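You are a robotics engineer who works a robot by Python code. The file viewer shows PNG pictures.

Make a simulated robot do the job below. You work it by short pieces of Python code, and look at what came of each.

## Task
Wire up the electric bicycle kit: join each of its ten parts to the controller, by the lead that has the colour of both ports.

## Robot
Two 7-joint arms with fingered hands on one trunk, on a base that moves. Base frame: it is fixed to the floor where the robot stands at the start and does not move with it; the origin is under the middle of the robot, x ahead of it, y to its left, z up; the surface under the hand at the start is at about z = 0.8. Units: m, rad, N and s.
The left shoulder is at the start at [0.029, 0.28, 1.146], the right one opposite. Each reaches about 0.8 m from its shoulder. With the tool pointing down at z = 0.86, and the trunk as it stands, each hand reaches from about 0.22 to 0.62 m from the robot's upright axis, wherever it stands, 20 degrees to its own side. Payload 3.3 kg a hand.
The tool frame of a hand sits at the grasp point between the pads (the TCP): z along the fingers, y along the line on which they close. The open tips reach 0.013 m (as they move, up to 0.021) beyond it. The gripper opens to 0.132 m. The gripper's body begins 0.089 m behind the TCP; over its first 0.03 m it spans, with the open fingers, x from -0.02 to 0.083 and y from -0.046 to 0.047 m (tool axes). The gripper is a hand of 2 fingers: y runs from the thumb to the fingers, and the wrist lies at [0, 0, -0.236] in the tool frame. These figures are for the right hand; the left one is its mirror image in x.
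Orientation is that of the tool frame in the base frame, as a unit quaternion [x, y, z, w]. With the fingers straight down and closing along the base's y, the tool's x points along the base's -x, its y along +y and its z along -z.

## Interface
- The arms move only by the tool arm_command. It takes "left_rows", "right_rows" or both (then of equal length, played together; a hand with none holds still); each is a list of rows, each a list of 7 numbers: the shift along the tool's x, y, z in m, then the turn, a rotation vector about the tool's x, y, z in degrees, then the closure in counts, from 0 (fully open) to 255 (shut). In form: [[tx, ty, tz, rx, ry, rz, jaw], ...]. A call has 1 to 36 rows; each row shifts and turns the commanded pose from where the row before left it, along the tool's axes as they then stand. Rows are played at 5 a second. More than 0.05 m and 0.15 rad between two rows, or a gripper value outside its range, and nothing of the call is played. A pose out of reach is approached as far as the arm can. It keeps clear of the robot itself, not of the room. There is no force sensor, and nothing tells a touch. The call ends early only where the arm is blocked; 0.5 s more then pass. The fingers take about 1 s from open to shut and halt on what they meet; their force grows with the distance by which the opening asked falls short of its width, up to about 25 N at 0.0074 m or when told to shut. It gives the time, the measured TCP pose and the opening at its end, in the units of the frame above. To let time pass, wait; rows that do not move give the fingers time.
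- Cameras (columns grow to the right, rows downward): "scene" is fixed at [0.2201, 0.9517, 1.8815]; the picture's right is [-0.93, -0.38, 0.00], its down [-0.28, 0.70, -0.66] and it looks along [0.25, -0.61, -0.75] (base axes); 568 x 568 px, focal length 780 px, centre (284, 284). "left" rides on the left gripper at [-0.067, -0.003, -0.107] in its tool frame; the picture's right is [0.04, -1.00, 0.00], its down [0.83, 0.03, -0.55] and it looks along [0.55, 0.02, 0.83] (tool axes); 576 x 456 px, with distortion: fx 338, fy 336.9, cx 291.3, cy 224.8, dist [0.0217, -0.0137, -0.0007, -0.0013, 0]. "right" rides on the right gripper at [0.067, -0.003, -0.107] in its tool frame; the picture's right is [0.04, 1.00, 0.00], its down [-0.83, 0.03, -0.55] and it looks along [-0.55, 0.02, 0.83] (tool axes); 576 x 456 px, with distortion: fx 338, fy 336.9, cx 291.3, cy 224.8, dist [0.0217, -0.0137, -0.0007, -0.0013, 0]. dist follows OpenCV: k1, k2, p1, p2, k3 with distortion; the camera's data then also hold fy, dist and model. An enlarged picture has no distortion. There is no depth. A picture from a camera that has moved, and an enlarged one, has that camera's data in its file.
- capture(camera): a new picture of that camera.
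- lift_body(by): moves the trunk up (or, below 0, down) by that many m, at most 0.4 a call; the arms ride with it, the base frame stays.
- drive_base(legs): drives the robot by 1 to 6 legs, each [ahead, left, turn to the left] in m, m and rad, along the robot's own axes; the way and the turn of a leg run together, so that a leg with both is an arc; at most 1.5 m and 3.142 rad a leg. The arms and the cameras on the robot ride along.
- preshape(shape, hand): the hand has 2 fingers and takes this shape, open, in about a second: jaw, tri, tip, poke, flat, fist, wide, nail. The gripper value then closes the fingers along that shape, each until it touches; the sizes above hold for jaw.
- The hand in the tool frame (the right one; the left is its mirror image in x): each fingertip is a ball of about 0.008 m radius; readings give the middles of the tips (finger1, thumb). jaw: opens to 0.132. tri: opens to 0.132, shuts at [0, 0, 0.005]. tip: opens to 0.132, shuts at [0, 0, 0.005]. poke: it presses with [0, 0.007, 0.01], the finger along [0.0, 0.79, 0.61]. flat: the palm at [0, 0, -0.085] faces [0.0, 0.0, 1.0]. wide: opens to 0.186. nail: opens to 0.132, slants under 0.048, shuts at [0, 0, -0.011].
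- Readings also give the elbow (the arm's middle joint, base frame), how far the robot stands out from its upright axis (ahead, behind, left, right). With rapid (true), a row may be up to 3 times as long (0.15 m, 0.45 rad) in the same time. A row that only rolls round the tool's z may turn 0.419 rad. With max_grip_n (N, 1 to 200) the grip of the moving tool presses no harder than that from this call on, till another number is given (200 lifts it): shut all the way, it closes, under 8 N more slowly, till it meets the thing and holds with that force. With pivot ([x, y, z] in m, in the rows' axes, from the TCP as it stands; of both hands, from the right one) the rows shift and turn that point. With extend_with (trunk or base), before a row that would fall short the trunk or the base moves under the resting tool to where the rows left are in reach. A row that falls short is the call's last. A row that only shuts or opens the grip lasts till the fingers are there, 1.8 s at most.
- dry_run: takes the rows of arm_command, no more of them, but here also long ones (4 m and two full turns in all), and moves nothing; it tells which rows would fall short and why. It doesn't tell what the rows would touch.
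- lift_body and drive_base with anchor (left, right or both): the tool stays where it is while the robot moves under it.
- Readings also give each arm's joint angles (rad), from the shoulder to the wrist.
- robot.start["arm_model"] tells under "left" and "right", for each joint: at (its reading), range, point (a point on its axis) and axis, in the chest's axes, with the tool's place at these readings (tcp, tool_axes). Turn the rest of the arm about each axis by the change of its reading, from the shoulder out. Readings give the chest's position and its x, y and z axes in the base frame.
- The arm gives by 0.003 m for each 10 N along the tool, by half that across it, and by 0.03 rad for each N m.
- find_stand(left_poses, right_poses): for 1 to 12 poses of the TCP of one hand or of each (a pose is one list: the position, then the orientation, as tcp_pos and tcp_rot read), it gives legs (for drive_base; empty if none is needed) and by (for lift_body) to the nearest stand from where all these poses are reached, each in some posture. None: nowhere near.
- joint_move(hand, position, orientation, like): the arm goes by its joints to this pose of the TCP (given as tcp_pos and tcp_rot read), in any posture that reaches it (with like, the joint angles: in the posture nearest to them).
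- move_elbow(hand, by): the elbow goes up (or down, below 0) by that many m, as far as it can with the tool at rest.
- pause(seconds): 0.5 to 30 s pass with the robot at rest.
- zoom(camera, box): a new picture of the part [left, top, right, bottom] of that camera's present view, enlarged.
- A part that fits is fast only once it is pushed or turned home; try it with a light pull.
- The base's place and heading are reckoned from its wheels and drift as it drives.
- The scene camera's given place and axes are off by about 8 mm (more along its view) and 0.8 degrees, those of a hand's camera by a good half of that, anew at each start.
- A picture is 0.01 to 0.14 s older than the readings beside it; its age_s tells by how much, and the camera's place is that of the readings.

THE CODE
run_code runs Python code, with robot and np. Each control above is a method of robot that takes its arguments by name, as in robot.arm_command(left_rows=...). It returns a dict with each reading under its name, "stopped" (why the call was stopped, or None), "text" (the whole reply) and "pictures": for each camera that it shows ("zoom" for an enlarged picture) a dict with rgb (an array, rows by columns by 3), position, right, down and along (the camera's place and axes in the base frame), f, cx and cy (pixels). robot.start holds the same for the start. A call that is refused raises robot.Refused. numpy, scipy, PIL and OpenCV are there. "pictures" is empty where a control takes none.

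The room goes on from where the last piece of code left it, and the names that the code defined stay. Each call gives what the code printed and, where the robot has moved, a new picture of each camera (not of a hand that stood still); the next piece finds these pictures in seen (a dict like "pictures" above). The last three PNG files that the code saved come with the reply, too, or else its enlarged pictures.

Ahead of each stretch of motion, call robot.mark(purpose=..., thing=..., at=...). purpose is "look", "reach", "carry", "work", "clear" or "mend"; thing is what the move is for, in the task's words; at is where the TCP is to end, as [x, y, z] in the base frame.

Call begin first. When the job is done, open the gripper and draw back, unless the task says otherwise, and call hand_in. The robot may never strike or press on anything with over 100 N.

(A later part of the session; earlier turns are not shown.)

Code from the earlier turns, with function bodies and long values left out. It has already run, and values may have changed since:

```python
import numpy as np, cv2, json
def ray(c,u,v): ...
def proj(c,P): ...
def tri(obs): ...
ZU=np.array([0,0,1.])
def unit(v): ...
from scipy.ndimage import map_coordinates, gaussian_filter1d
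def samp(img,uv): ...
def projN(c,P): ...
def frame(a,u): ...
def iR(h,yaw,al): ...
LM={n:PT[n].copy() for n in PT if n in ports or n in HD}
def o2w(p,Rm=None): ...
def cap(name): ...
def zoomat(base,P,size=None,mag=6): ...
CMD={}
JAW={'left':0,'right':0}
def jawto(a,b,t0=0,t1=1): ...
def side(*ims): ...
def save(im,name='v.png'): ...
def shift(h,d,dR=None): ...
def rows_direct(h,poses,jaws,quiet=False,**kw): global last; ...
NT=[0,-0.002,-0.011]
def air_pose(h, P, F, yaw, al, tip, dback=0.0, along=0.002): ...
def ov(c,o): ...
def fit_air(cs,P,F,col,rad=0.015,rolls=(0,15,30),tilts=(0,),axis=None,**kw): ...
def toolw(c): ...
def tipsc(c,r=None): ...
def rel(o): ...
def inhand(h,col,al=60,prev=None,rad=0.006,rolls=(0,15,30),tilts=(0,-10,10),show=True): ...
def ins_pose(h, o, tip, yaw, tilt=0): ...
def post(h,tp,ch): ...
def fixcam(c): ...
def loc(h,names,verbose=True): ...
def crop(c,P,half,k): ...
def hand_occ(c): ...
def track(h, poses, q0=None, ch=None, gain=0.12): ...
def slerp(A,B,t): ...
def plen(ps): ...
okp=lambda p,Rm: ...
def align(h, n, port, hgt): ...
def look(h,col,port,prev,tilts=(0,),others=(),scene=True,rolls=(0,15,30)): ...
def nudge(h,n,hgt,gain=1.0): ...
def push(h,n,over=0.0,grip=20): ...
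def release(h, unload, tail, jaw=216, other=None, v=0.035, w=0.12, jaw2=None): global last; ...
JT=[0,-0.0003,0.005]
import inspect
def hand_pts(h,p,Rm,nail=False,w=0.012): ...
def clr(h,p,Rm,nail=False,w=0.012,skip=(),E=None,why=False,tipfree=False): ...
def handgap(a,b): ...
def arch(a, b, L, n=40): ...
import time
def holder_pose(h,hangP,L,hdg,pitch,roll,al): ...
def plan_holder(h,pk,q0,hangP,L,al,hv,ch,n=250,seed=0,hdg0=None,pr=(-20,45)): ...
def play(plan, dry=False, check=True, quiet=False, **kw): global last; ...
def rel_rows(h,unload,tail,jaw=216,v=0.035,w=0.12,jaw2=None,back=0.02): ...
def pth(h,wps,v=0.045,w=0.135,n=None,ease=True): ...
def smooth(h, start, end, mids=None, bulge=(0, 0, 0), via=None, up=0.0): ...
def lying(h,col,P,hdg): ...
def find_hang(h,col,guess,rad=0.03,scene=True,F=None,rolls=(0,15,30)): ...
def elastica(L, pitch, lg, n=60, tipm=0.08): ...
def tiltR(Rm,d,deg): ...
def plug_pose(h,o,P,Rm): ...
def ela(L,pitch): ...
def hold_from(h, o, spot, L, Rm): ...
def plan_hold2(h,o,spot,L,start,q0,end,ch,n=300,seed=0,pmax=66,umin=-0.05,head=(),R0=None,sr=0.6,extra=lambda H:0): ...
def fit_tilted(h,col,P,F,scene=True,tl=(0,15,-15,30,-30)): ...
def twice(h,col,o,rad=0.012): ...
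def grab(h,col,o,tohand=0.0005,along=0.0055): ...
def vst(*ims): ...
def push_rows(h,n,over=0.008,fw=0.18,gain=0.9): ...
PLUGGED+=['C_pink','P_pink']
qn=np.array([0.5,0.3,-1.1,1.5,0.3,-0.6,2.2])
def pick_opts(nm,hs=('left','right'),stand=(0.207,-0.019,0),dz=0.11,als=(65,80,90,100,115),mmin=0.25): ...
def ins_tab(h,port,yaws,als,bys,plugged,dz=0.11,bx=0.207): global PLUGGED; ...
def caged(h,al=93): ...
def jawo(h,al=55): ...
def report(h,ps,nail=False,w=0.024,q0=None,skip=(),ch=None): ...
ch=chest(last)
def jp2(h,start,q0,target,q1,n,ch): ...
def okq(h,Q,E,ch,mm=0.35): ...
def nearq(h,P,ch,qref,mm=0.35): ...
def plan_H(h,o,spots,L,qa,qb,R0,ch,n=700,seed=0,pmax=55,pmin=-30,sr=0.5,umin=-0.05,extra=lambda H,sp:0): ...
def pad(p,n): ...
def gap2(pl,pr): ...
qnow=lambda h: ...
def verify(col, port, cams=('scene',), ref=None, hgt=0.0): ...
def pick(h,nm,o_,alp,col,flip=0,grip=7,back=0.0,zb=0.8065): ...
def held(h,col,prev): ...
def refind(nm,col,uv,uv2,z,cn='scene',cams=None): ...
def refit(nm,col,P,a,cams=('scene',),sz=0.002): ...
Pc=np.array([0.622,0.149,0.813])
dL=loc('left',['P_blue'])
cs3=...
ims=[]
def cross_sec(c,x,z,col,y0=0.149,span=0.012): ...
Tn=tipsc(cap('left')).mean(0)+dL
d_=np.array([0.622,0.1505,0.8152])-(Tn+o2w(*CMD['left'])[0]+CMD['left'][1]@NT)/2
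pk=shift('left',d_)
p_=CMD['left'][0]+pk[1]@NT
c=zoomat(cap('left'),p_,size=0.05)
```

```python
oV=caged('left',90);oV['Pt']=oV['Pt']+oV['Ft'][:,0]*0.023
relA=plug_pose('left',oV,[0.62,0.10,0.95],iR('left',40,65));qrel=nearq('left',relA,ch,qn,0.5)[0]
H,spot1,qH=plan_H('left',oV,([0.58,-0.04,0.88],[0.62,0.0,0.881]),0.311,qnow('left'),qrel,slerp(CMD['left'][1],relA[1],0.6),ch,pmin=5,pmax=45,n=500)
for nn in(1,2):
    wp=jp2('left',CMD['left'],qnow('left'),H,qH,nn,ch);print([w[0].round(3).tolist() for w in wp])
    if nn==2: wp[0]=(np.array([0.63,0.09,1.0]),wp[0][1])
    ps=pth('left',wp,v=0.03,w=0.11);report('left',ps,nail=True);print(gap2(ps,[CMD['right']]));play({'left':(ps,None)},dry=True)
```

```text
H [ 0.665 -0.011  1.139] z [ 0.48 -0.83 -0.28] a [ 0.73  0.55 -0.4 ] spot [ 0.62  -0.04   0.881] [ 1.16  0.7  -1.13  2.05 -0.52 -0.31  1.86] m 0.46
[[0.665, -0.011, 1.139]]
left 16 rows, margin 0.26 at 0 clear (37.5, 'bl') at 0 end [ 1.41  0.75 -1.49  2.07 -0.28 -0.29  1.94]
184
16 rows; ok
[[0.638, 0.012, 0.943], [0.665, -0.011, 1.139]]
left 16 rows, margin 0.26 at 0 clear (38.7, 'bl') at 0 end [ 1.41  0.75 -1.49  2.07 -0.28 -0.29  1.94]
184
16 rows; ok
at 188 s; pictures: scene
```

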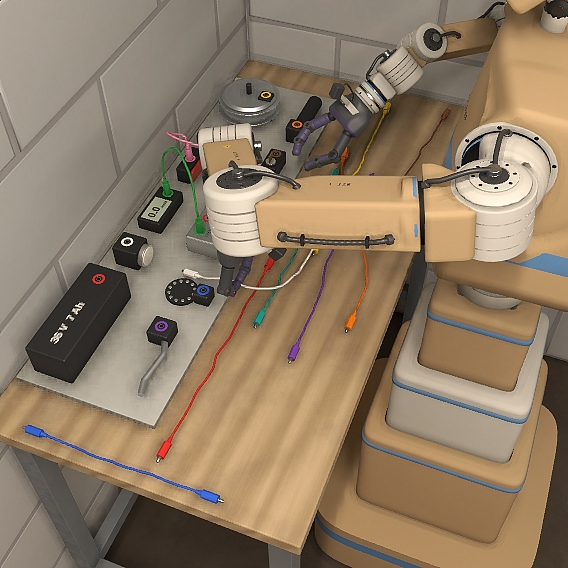

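```python
wp[0]=(np.array([0.622,0.11,1.02]),wp[0][1]);ps=pth('left',wp,v=0.028,w=0.11);report('left',ps,nail=True)
robot.mark(purpose='carry',thing='white lead',at=[float(x) for x in H[0]])
play({'left':(ps,None)})
time.sleep(2.9)
save(side(robot.capture(camera='right')['pictures']['right']['rgb'],robot.zoom(camera='scene',box=[170,60,390,280])['pictures']['zoom']['rgb']))
```

```text
left 16 rows, margin 0.26 at 0 clear (39.8, 'bl') at 0 end [ 1.41  0.75 -1.49  2.07 -0.28 -0.29  1.94]
left t 191.6 p [0.667, -0.0081, 1.1426] err mm/mrad [1.9 2.9 3.1] [2. 9. 1.] w 0.0 marg 0.43 stop None
at 193 s; pictures: scene, left, v.png
```

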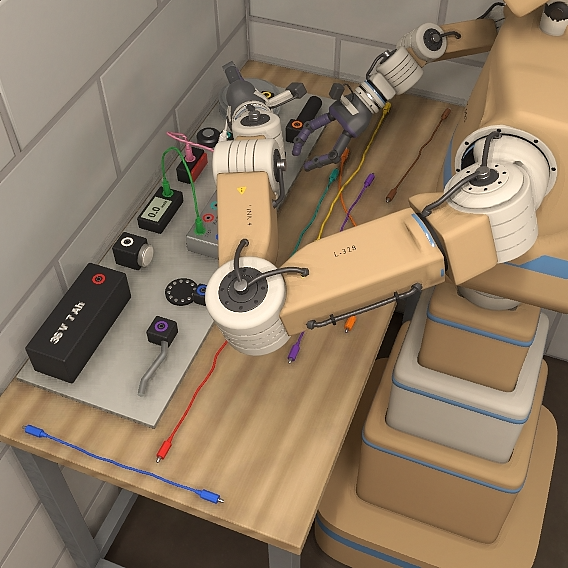

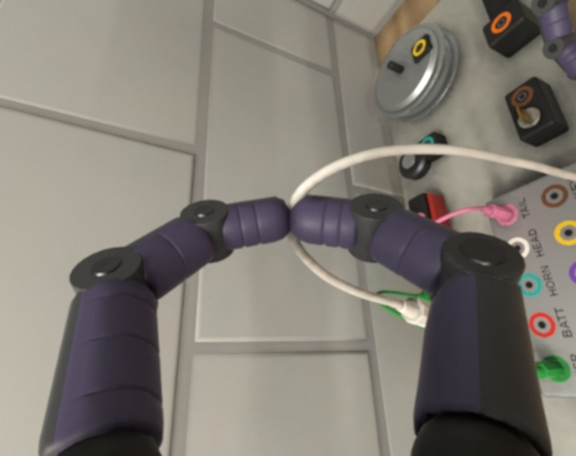

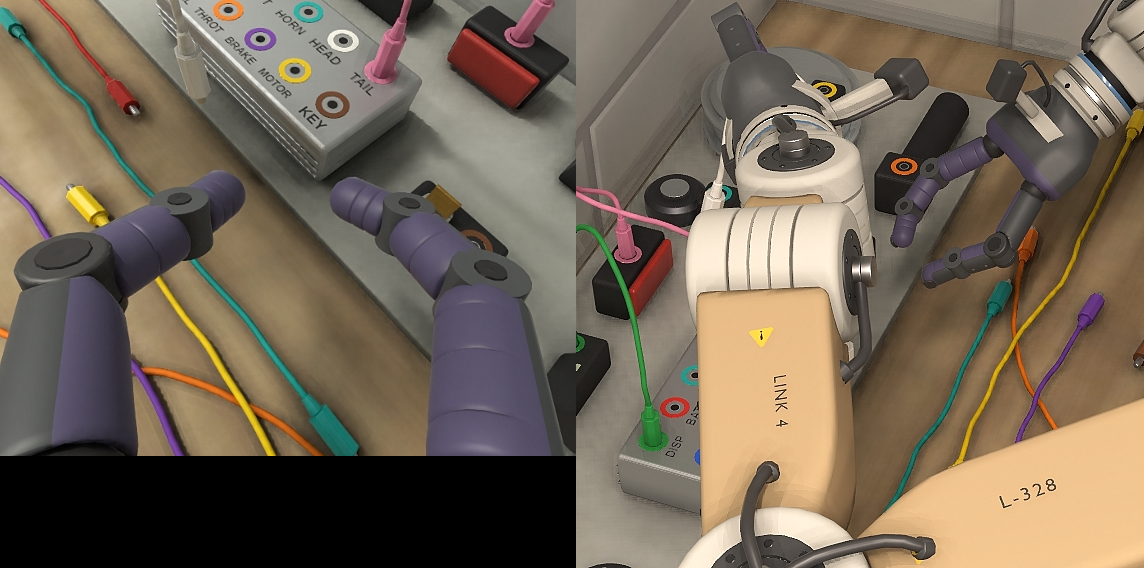

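```python
cr=cap('right');d_=ray(cr,192,78);P0=cr['p']+d_*(0.89-cr['p'][2])/d_[2];print(P0)
def hang1(h,col,uv,deps,tl=(0,)):
    b=cap(h);Rm=toolw(b)[1];res=[]
    for dp in deps:
        P=b['p']+ray(b,*uv)/np.linalg.norm(ray(b,*uv))*dp;c=zoomat(b,P,size=0.06) if not res else res[0]['c']
        try: o=fit_air([c],P,frame(-ZU,-Rm[:,2]),col,rad=0.006,tilts=tl,axis=Rm[:,1],occ=hand_occ(c),sp=(.03,.03,.03))
        except ValueError: continue
        o['c']=c;res.append(o);print('  ',dp,o['P'].round(4),np.degrees(o['F'][:2,0]).round(1),round(o['score']),o['N'])
    o=max(res,key=lambda o:o['score']);print(rel(o));o['im']=ov(o['c'],o);return o
oB=hang1('right','white',(192,78),(0.17,0.19,0.21),tl=(0,15,-15));save(side(oB['im']))
```

```text
[ 0.62463348 -0.05065895  0.89      ]
   0.17 [ 0.6302 -0.0415  0.8789] [ -7.7 -18.4] 73 123
   0.19 [ 0.6306 -0.0407  0.8833] [-0.6 -1.2] 116 145
   0.21 [ 0.6306 -0.0406  0.8833] [-0.6 -1.2] 116 145
along 22.9 tohand -85.5 side -52.0 mm; alpha 57.5 sidetilt 0.2 roll 21.8; n 127/145 rms 0.08
at 193 s; pictures: v.png
```

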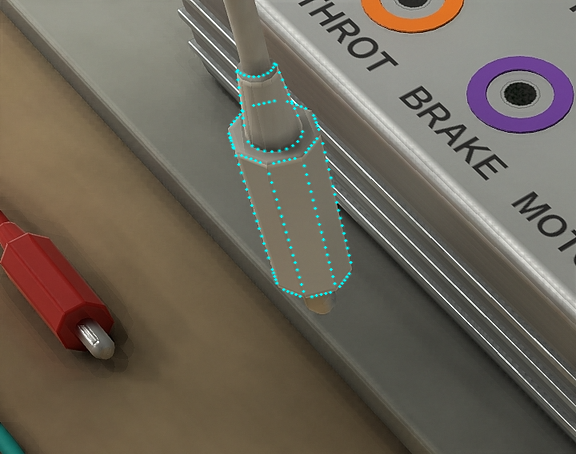

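```python
def approach(h,col,o,yaw,al,thing,v=0.025,jaw=192,pre_d=0.028,dry=False):
    g=air_pose(h,o['P'],o['F'],yaw,al,JT,dback=0.0,along=0.0055);a=o['F'][:,0];u=unit(-g[1][:,2]+a*(a@g[1][:,2]));pre=(g[0]+u*pre_d-a*0.003,g[1])
    near=np.linalg.norm(CMD[h][0]-g[0])<0.045 and JAW[h]<100
    ps=pth(h,[g],n=5) if near else pth(h,[pre,g],v=v,w=0.11);report(h,ps,w=0.032)
    if dry: return play({h:(ps,None)},dry=True)
    robot.mark(purpose='reach',thing=thing,at=[float(x) for x in g[0]])
    play({h:(ps,jawto(JAW[h],jaw,0,1 if near else 0.6))})
    o1,o2=twice(h,col,o);save(side(o1['im'],o2['im']));return o2
oB=approach('right','white',oB,22,54,'white lead')
```

```text
right 7 rows, margin -2.00 at 3 clear (9.6, 'rwall') at 0 end [ 0.09  0.06 -0.9   1.92  0.6  -1.    1.41]
right t 195.0 p [0.6267, -0.041, 0.8894] err mm/mrad [ 1.1 -0.2 -2.4] [-2. -1. -0.] w 0.0322 marg 0.52 stop None
[ 0.6335 -0.0366  0.8812] tilt [ 0.1 -0.2] along 7.0 tohand -4.2 side -2.6 mm; alpha 53.1 sidetilt -0.7 roll -1.4; n 113/139 rms 0.08 [139]
[ 0.6335 -0.0366  0.8813] tilt [ 0.  -0.2] along 6.9 tohand -4.2 side -2.6 mm; alpha 53.2 sidetilt -0.7 roll -1.4; n 116/142 rms 0.08 [142]
at 195 s; pictures: scene, right, v.png
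```

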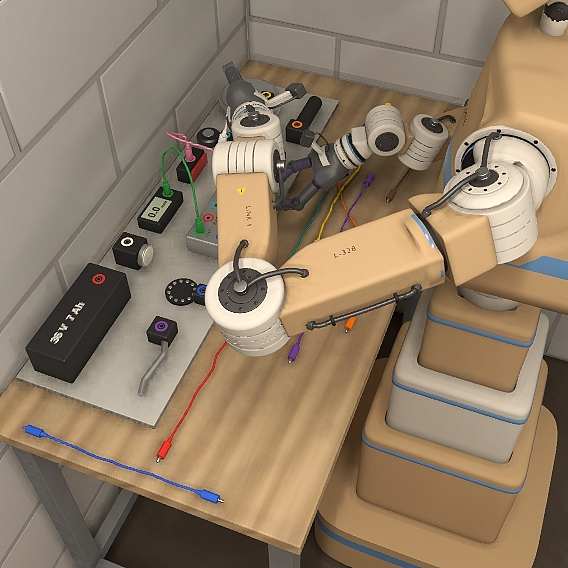

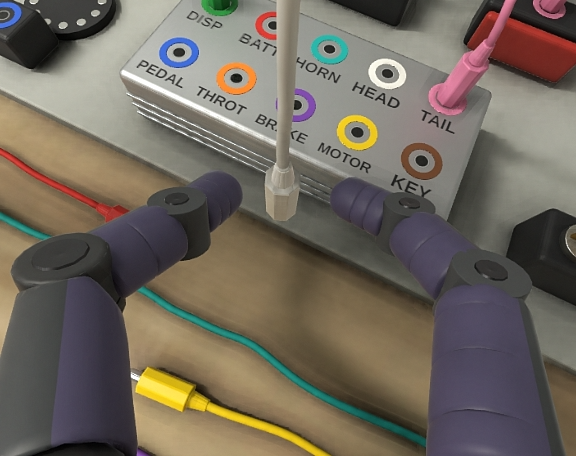

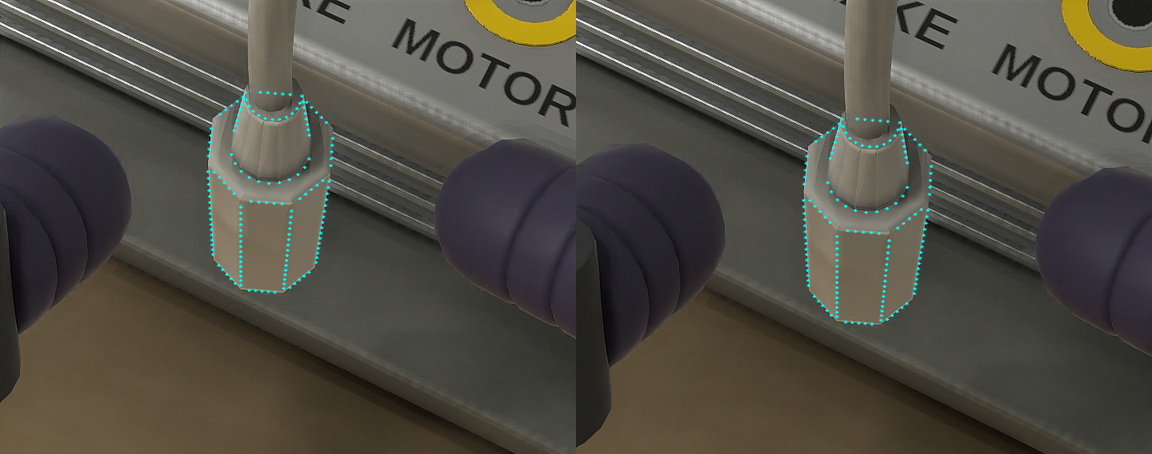

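```python
oB=grab('right','white',oB);save(side(ov(oB['c'],oB)))
hvR=ins_pose('right',oB,LM['C_white']+[0,0,0.022],-3);qhv=nearq('right',hvR,ch,qnow('right'))[0]
HB,spot2,qB=plan_H('right',oB,([0.61,0.04,0.875],[0.64,0.12,0.876]),0.39,qnow('right'),qhv,CMD['right'][1],ch,pmax=62,pmin=10,n=700,sr=0.45)
relA=plug_pose('left',oV,spot2+[0,0,0.075],iR('left',40,65));qrel=nearq('left',relA,ch,qnow('left'),0.5)[0];print(relA[0],qrel.round(2))
def swap_paths(A,B,relA,HB,bl=0.035,n=None,fwd=0.0):
    sg=1 if A=='left' else -1
    wa=smooth(A,CMD[A],relA,bulge=[0,sg*bl,0]);wb=smooth(B,CMD[B],HB,bulge=[fwd,-sg*bl,0]);n=n or max(len(pth(A,wa,v=0.035,w=0.11)),len(pth(B,wb,v=0.035,w=0.11)))
    pa,pb=pth(A,wa,n=n),pth(B,wb,n=n);report(A,pa,nail=True);report(B,pb);print('gap',gap2(*((pa,pb) if A=='left' else (pb,pa))));play({A:(pa,None),B:(pb,None)},dry=True);return pa,pb
pa,pb=swap_paths('left','right',relA,HB,0.04)
```

```text
right t 196.8 p [0.6303, -0.0371, 0.89] err mm/mrad [ 1.2 -0.1 -0.4] [-2. -3.  1.] w 0.0089 marg 0.51 stop None
right along 5.8 tohand -0.1 side -0.6 mm; alpha 59.4 sidetilt 2.8 roll 0.5; n 108/126 rms 0.07
H [0.68  0.027 1.203] z [ 0.87  0.41 -0.28] a [ 0.62 -0.5  -0.6 ] spot [0.635 0.068 0.875] [ 1.03  0.05 -1.14  2.06  0.36 -1.53  1.24] m 0.45
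[0.64540007 0.05977387 0.96809806] [ 0.65  0.77 -1.22  2.13 -0.04 -0.69  2.55]
left 14 rows, margin 0.32 at 6 clear (95.1, 'cab_green') at 13 end [ 0.65  0.77 -1.23  2.14 -0.04 -0.7   2.55]
right 14 rows, margin -2.00 at 7 clear (44.1, 'ctl') at 0 end [ 1.13  0.05 -1.31  2.05  0.84 -1.55  0.96]
gap 66
14 rows; ok
at 197 s; pictures: scene, right, v.png
```

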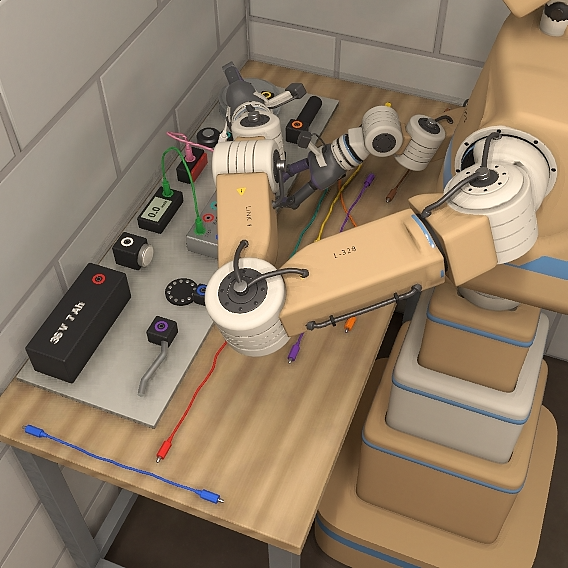

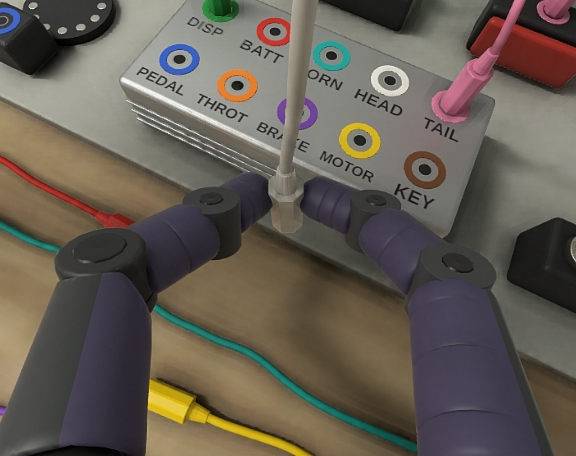

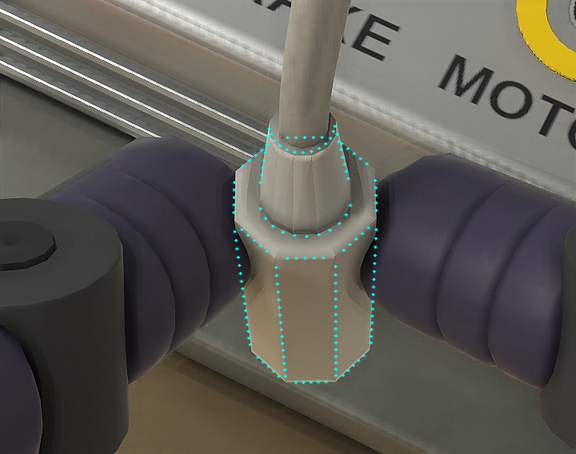

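```python
exec(inspect.getsource(okq).replace("return k","k&=np.abs(Q[:,5])<J6MAX[0]\n    return k"));J6MAX=[1.15]
HB,spot2,qB=plan_H('right',oB,([0.61,0.02,0.87],[0.64,0.12,0.871]),0.39,qnow('right'),qhv,iR('right',45,75),ch,pmax=62,pmin=10,n=800,sr=0.4)
relA=plug_pose('left',oV,spot2+[0,0,0.075],iR('left',40,65));qrel=nearq('left',relA,ch,qnow('left'),0.5)[0];print(relA[0],qrel.round(2))
pa,pb=swap_paths('left','right',relA,HB,0.045,fwd=0.02)
```

```text
H [0.68  0.051 1.215] z [ 0.78  0.62 -0.05] a [ 0.92 -0.35 -0.18] spot [0.63  0.074 0.87 ] [ 1.16  0.29 -1.29  2.06  0.08 -1.04  1.31] m 0.45
[0.64010201 0.06651457 0.96309806] [ 0.64  0.8  -1.25  2.14  0.   -0.67  2.53]
left 16 rows, margin 0.31 at 7 clear (100.8, 'cab_green') at 15 end [ 0.64  0.8  -1.25  2.15  0.   -0.68  2.53]
right 16 rows, margin 0.34 at 10 clear (42.0, 'ctl') at 0 end [ 0.98  0.22 -1.1   2.07  0.04 -1.05  1.11]
gap 70
16 rows; ok
at 197 s; pictures: scene
```

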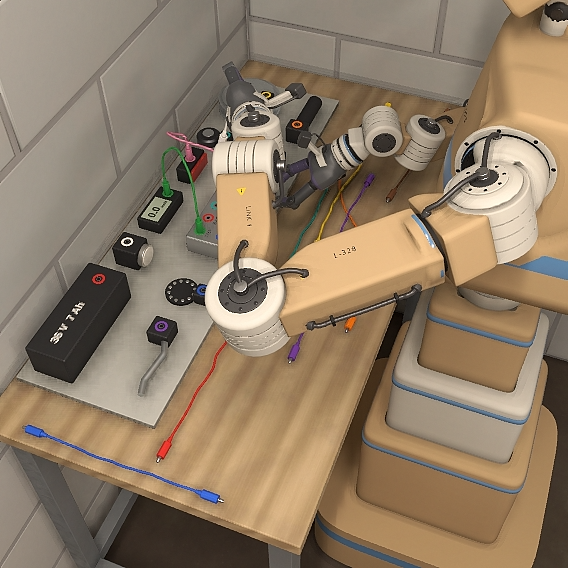

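```python
robot.mark(purpose='carry',thing='white lead',at=[float(x) for x in HB[0]])
play({'left':(pa,None),'right':(pb,None)},max_grip_n=12)
oB=inhand('right','white',prev=oB,rolls=(0,),tilts=(0,-10,10));save(side(ov(oB['c'],oB)))
```

```text
left t 201.1 p [0.6396, 0.0654, 0.9647] err mm/mrad [-0.5 -1.1  1.6] [-5.  0.  1.] w 0.0 marg 0.34 stop None
right t 201.1 p [0.6786, 0.0523, 1.215] err mm/mrad [-1.6  0.9 -0.4] [ 3. -3.  1.] w 0.0089 marg 0.42 stop None
right along 5.8 tohand -0.2 side -0.4 mm; alpha 58.6 sidetilt 2.9 roll 0.4; n 95/113 rms 0.09
at 202 s; pictures: scene, right, left, v.png
```

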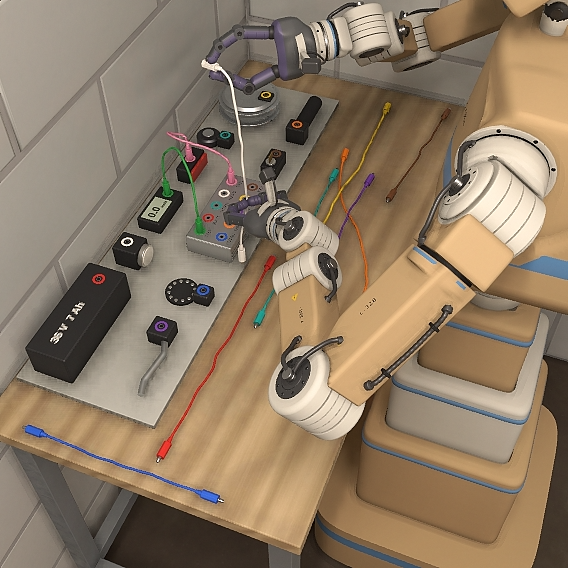

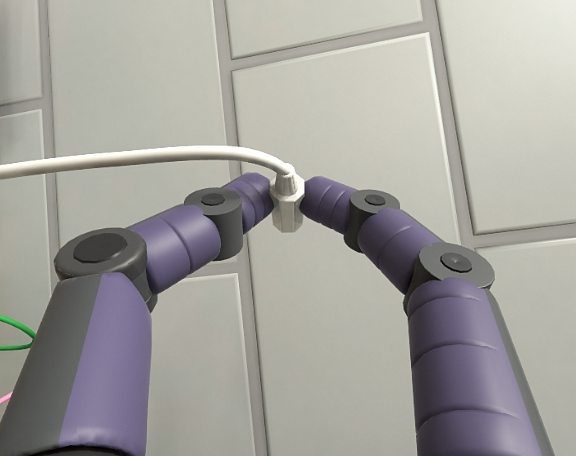

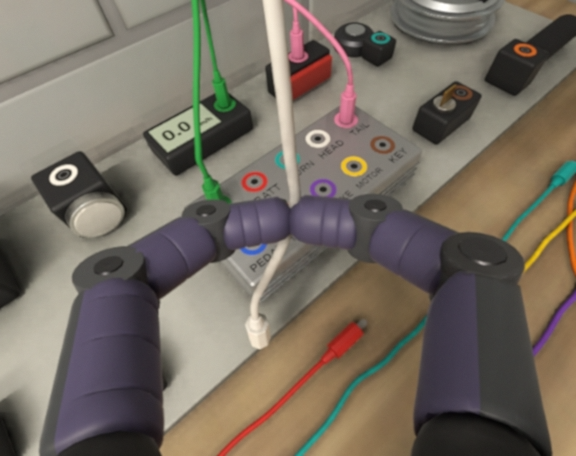

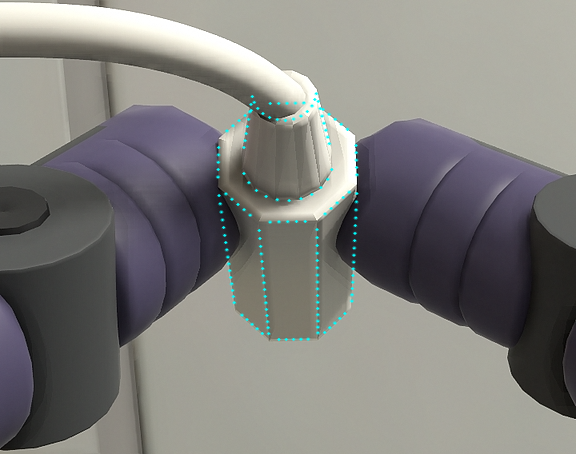

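```python
robot.mark(purpose='reach',thing='white lead',at=[0.63,0.075,0.88])
last=robot.preshape(shape='jaw',hand='left');JAW['left']=0;time.sleep(2.9)
save(side(robot.capture(camera='left')['pictures']['left']['rgb'],robot.zoom(camera='scene',box=[190,180,300,290])['pictures']['zoom']['rgb']))
```

```text
at 206 s; pictures: scene, left, v.png
```

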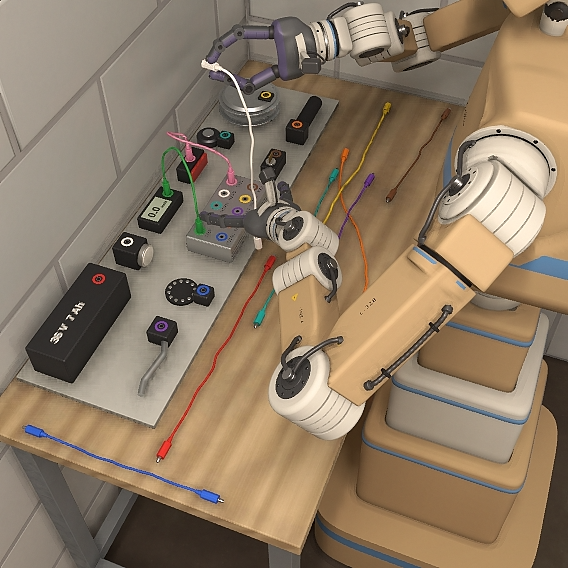

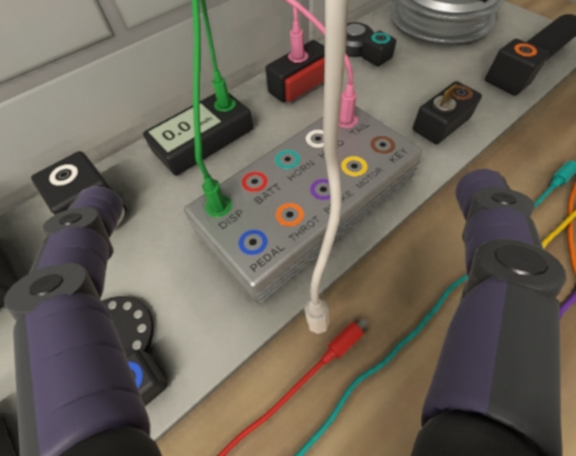

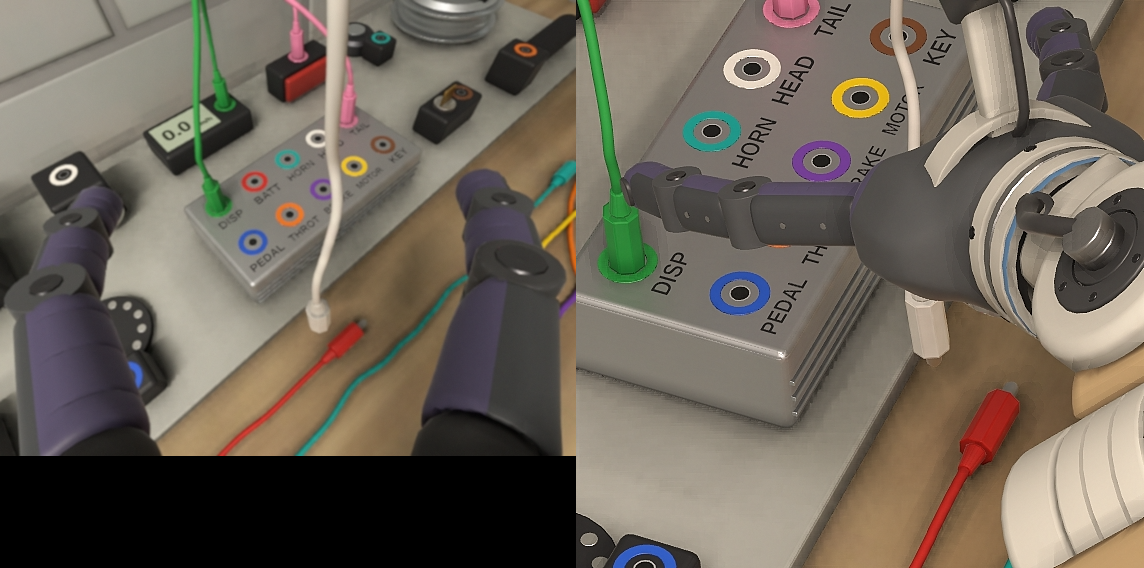

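```python
cl=cap('left');cS=cap('scene');Pg,e=tri([(cl,317,317),(cS,190+(928-576)*110/568,180+325*110/568)]);print(Pg,e)
oA=fit_tilted('left','white',Pg,frame(-ZU,-CMD['left'][1][:,2]),tl=(0,15,-15));save(oA['im'])
g=air_pose('left',oA['P'],oA['F'],35,55,JT,dback=0.0,along=0.0055);print(g[0],np.degrees(np.arctan2(-g[1][1,2],g[1][0,2])),post('left',g,ch),clr('left',*g,w=0.035,why=True))
```

```text
[0.61860871 0.0666967  0.87235526] [0.00011041382335991249, 0.00011041382335993884]
[0.6203 0.0669 0.8733] tilt [-6.3  1.8] along 88.9 tohand 11.4 side -12.0 mm; alpha 71.1 sidetilt -2.5 roll 14.0; n 35/35 rms 0.04 [0, 35]
[0.61595842 0.07025389 0.88207374] 25.598283566599676 0.45 [ 0.43  0.56 -1.13  2.06  0.   -1.1   2.46] elbow [0.35 0.39 1.03] (38.7, 'ctl')
at 206 s; pictures: v.png
```

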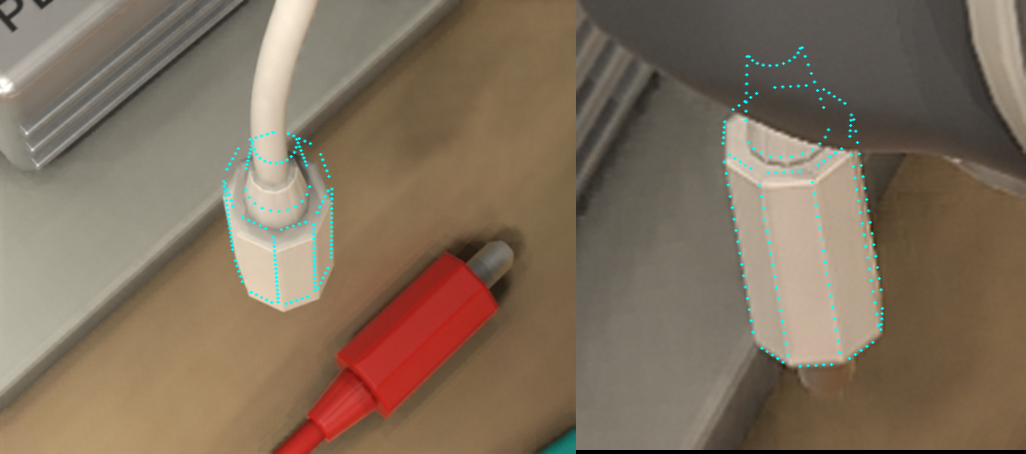

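```python
g=(g[0]+[0,0,-0.001],g[1]);ps=pth('left',[g],v=0.02,w=0.08);report('left',ps,w=0.05)
play({'left':(ps,jawto(0,188,0.1,1))})
o1,o2=twice('left','white',oA);save(side(o1['im'],o2['im']))
```

```text
left 7 rows, margin 0.37 at 0 clear (37.7, 'ctl') at 6 end [ 0.23  0.45 -0.91  2.07  0.04 -1.11  2.19]
left t 208.0 p [0.6165, 0.0699, 0.8818] err mm/mrad [ 0.5 -0.4  0.7] [ 0. -5. -5.] w 0.0442 marg 0.42 stop None
[0.6187 0.068  0.8735] tilt [-4.5 -1.3] along 3.9 tohand 1.0 side -1.4 mm; alpha 52.3 sidetilt -2.2 roll 1.2; n 128/148 rms 0.07 [148]
[0.6187 0.068  0.8735] tilt [-4.4 -1.3] along 3.9 tohand 1.1 side -1.4 mm; alpha 52.3 sidetilt -2.2 roll 1.2; n 129/148 rms 0.07 [148]
at 208 s; pictures: scene, left, v.png
```

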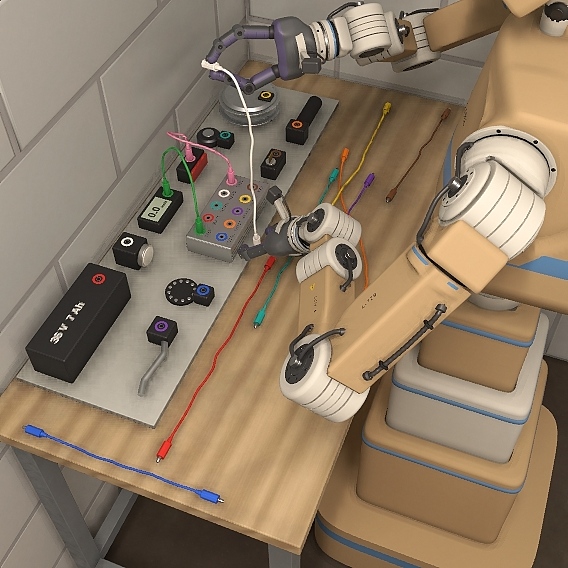

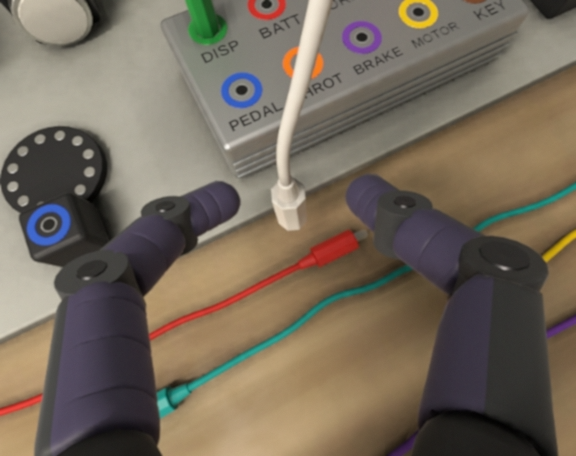

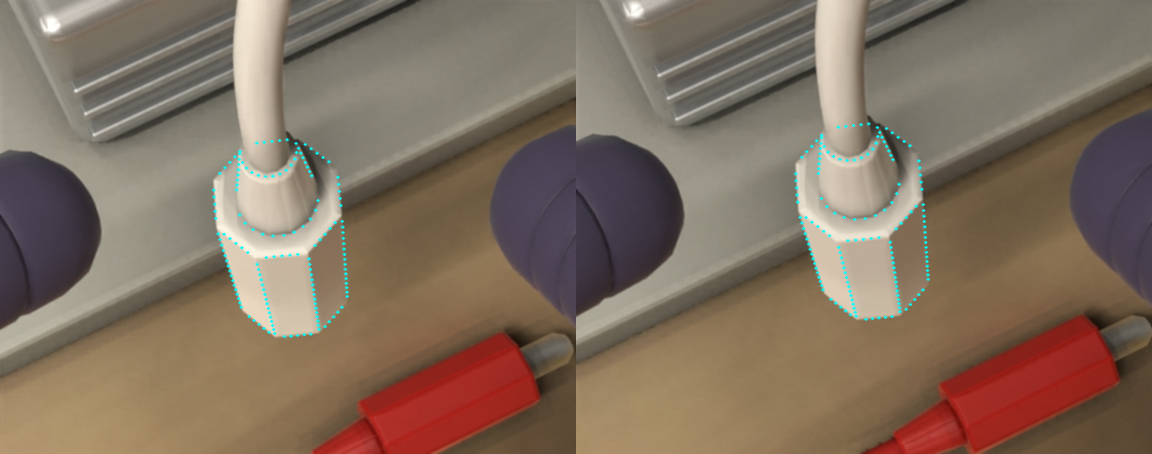

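```python
oA=grab('left','white',o2);save(side(ov(oA['c'],oA)))
hvL=ins_pose('left',oA,LM['P_white']+[0,0,0.022],22);hvR=ins_pose('right',oB,LM['C_white']+[0,0,0.022],-3)
wl=[(np.array([0.70,0.135,0.915]),slerp(CMD['left'][1],hvL[1],0.5)),hvL]
wr=[(np.array([0.705,-0.01,1.08]),slerp(CMD['right'][1],hvR[1],0.55)),(hvR[0]+[-0.018,0,0.04],hvR[1]),hvR]
pr=pth('right',wr,v=0.033,w=0.11);pl=pth('left',wl,n=int(len(pr)*0.65));report('left',pl,w=0.012);report('right',pr,w=0.012);print(gap2(pl,pr),max(np.linalg.norm(a[0]-b[0]) for a,b in zip(pad(pl,len(pr)),pr)));play({'left':(pl,None),'right':(pr,None)},dry=True)
```

```text
left t 210.0 p [0.6152, 0.069, 0.8826] err mm/mrad [-0.1 -0.9 -0.1] [ 0. -5. -5.] w 0.0107 marg 0.41 stop None
left along 5.3 tohand 1.3 side -1.9 mm; alpha 52.0 sidetilt -1.2 roll 0.3; n 111/132 rms 0.07
left 13 rows, margin 0.23 at 0 clear (30.6, 'lamp') at 12 end [ 0.88  0.41 -0.96  1.19 -0.44 -0.54  2.61]
right 20 rows, margin 0.01 at 14 clear (9.1, 'C_pink') at 19 end [ 0.42 -0.25 -0.98  1.25  1.04 -0.77  1.64]
117 0.33143724338858144
20 rows; ok
at 210 s; pictures: scene, left, v.png
```

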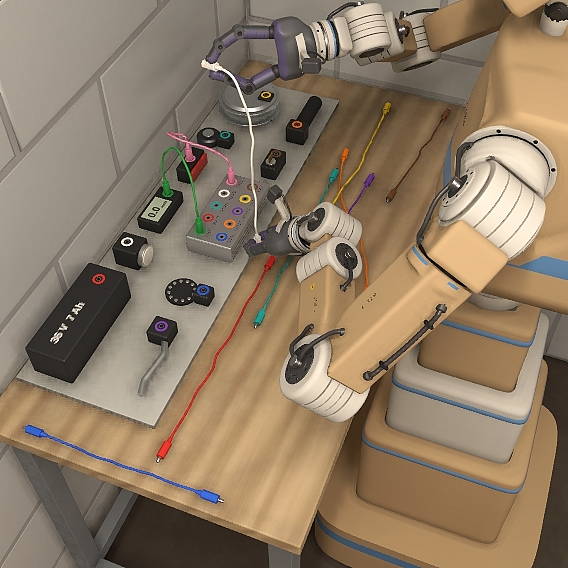

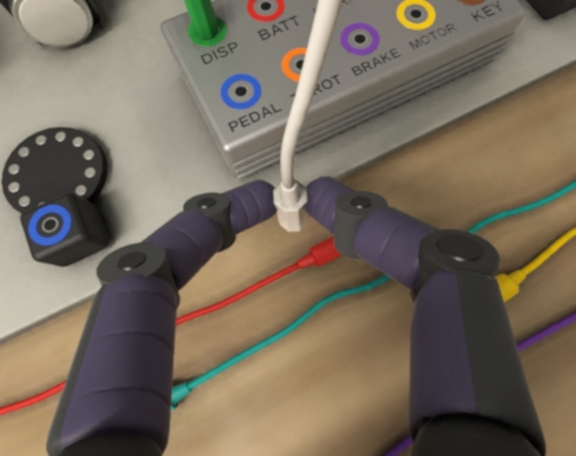

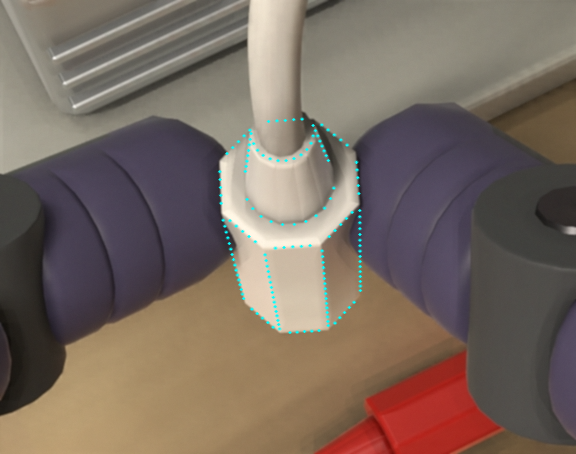

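```python
bestw=None
for mp,fr,yw in[(m_,f_,y_) for m_ in([0.705,-0.01,1.08],[0.71,-0.05,1.07],[0.72,-0.07,1.07]) for f_ in(0.35,0.55,0.7) for y_ in(-3,8)]:
    w2_=ins_pose('right',oB,LM['C_white']+[-0.016,0,0.06],yw);wr=[(np.array(mp),slerp(CMD['right'][1],hvR[1],fr)),w2_,hvR];pr=pth('right',wr,v=0.033,w=0.11);ms,qs,E=track('right',pr)
    if bestw is None or ms.min()>bestw[0]: bestw=(ms.min(),wr,mp,fr,yw)
print(bestw[0],bestw[2:]);pr=pth('right',bestw[1],v=0.033,w=0.11);pl=pth('left',wl,n=int(len(pr)*0.65));report('right',pr,w=0.012);print(max(np.linalg.norm(a[0]-b[0]) for a,b in zip(pad(pl,len(pr)),pr)));play({'left':(pl,None),'right':(pr,None)},dry=True)
```

```text
0.2610133333333331 ([0.705, -0.01, 1.08], 0.7, 8)
right 20 rows, margin 0.26 at 3 clear (9.1, 'C_pink') at 19 end [ 0.8   0.   -1.6   1.31  0.84 -1.25  2.45]
0.335544771721052
20 rows; ok
at 210 s; pictures: scene
```

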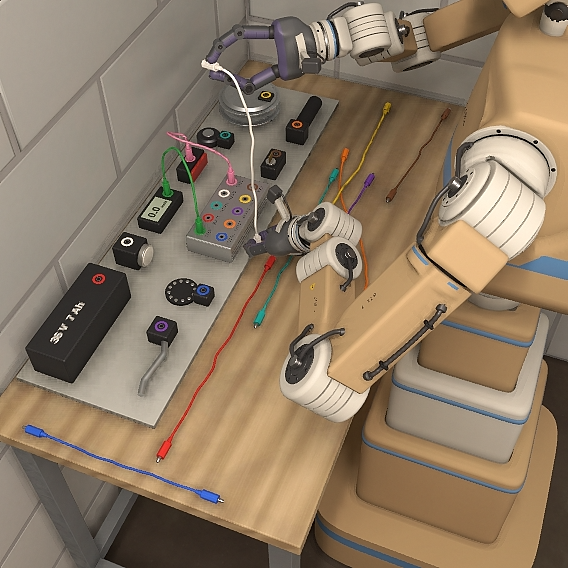

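```python
robot.mark(purpose='carry',thing='white lead',at=[float(x) for x in hvR[0]])
play({'left':(pl,None),'right':(pr,None)},max_grip_n=14)
FREE=lambda port:[k for k in LM if k[:2]=='C_' and k not in PLUGGED and k!=port and np.linalg.norm(LM[k]-LM[port])<0.085]
nL=look('left','white','P_white',oA,tilts=(0,-8,8),rolls=(0,),others=['P_red'])
nR=look('right','white','C_white',oB,tilts=(0,-8,8),rolls=(0,),others=FREE('C_white'))
vst(nL['im'],nR['im'])
```

```text
left t 216.0 p [0.8455, 0.1407, 0.9014] err mm/mrad [ 1.8 -0.6  0.4] [ 2. -0.  1.] w 0.0088 marg 0.54 stop None
right t 216.0 p [0.7322, -0.0458, 0.8948] err mm/mrad [-1.3  2.5 -0.3] [ 1. -0.  1.] w 0.0081 marg 0.38 stop None
left along 4.7 tohand 1.4 side -1.3 mm; alpha 52.3 sidetilt -1.0 roll -0.8; n 87/109 rms 0.09
  P_white ring n 113, view shift [ 0.6  1.1 -0.5] (2 rings); tip xy [1.5 2. ], face height 21.3, tilt [-0.3  0.5], scene edges 0, depth fix -0.0
right along 5.6 tohand -0.4 side -0.4 mm; alpha 58.4 sidetilt 1.0 roll 0.4; n 94/112 rms 0.08
  C_white ring n 126, view shift [-0.1  0.9 -1.2] (4 rings); tip xy [-0.7  2.3], face height 21.5, tilt [0.3 2. ], scene edges 69, depth fix 0.0
at 216 s; pictures: scene, right, left, v.png
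```

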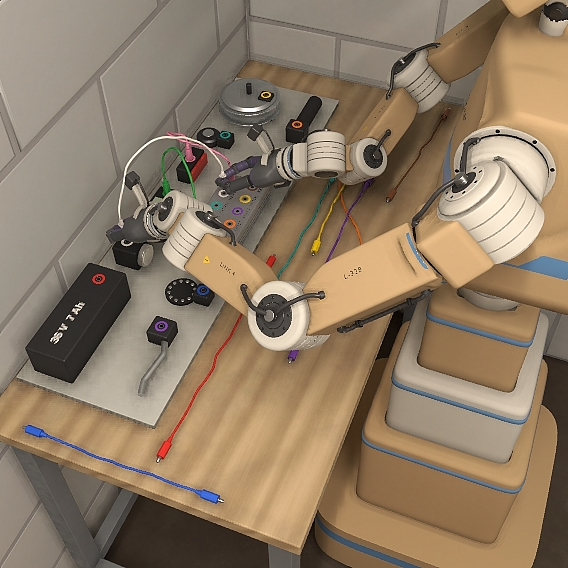

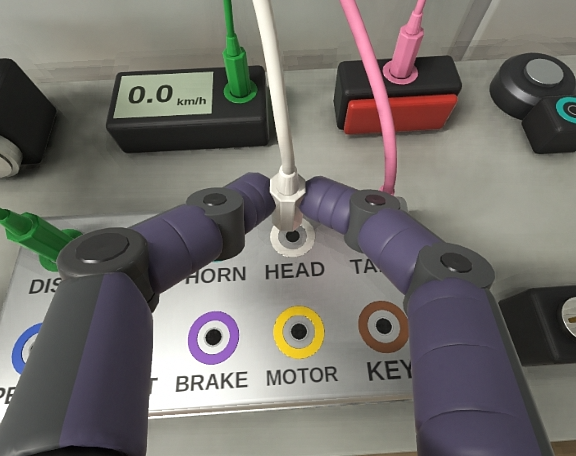

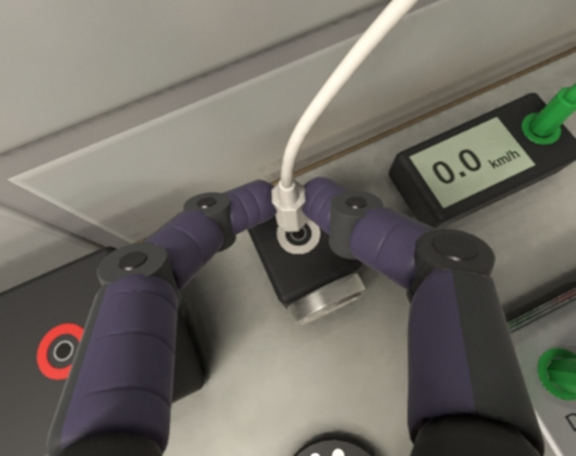

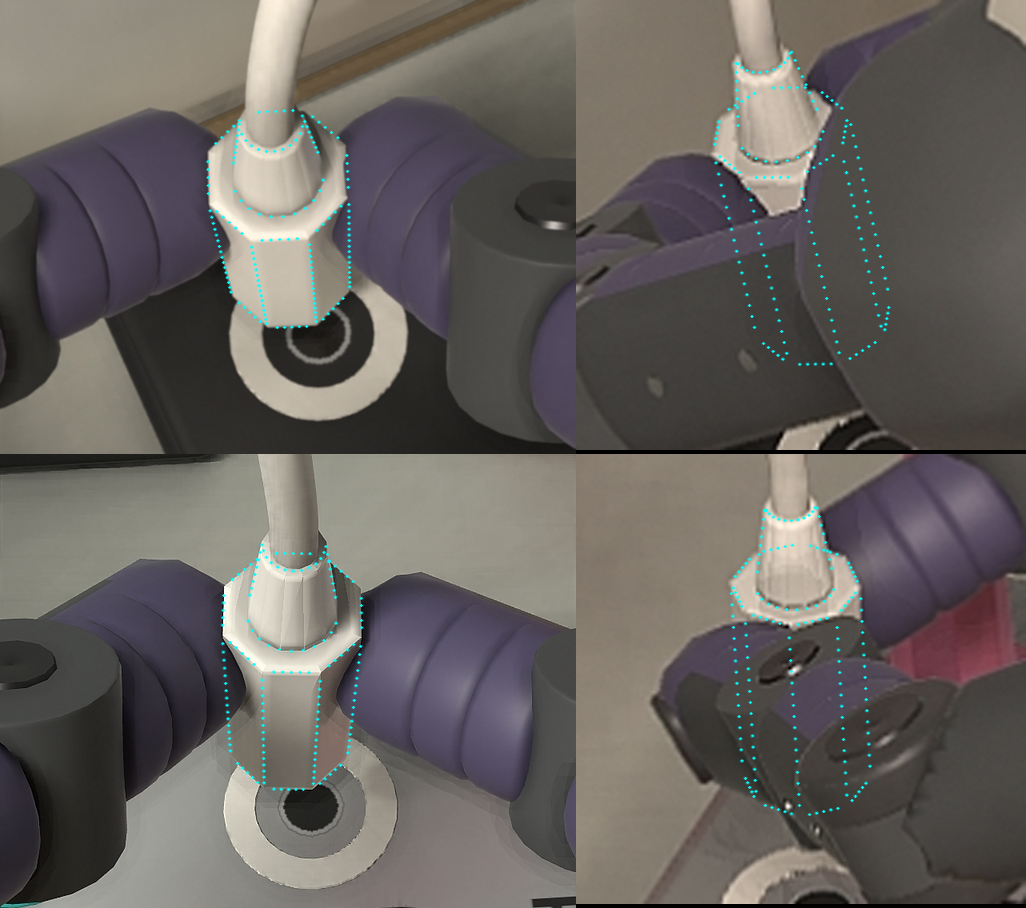

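```python
def both_look(col,pL,pR,oth,**kw):
    global nL,nR
    nL=look('left',col,pL,nL,rolls=(0,),others=oth.get(pL,FREE(pL) if pL[0]=='C' else []),**kw);nR=look('right',col,pR,nR,rolls=(0,),others=oth.get(pR,FREE(pR) if pR[0]=='C' else []),**kw);vst(nL['im'],nR['im'])
def both_align(col,pL,pR,oth):
    robot.mark(purpose='work',thing=col+' lead',at=[float(x) for x in CMD['right'][0]-[0,0,0.022]])
    play({'left':(pth('left',[align('left',nL,pL,0.012)],n=2),None),'right':(pth('right',[align('right',nR,pR,0.012)],n=2),None)},check=False);both_look(col,pL,pR,oth)
def both_push(col,pL,pR,oth,over=0.0085,fw=0.08):
    play({'left':(push_rows('left',nL,over,fw),None),'right':(push_rows('right',nR,over,fw),None)},check=False,max_grip_n=25);both_look(col,pL,pR,oth)
OTH={'P_white':['P_red']}
both_align('white','P_white','C_white',OTH)
```

```text
left t 217.5 p [0.8421, 0.1405, 0.8938] err mm/mrad [0.1 0.9 2.1] [ 1.  2. -4.] w 0.0088 marg 0.56 stop None
right t 217.5 p [0.7325, -0.0484, 0.8848] err mm/mrad [-1.9  1.2 -0.9] [ 2. -3.  0.] w 0.0081 marg 0.36 stop None
left along 4.9 tohand 1.3 side -1.3 mm; alpha 52.4 sidetilt -1.0 roll -0.9; n 94/111 rms 0.09
  P_white ring n 101, view shift [ 1.2  0.9 -1.3] (2 rings); tip xy [-0.6  0.1], face height 13.5, tilt [-0.2 -0. ], scene edges 0, depth fix 0.0
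right along 5.5 tohand -0.4 side -0.4 mm; alpha 58.4 sidetilt 0.9 roll 0.8; n 99/115 rms 0.08
  C_white ring n 87, view shift [-0.6  0.8 -2.2] (4 rings); tip xy [ 0.3 -0.4], face height 11.9, tilt [0.1 0.1], scene edges 68, depth fix 0.0
at 218 s; pictures: scene, right, left, v.png
```

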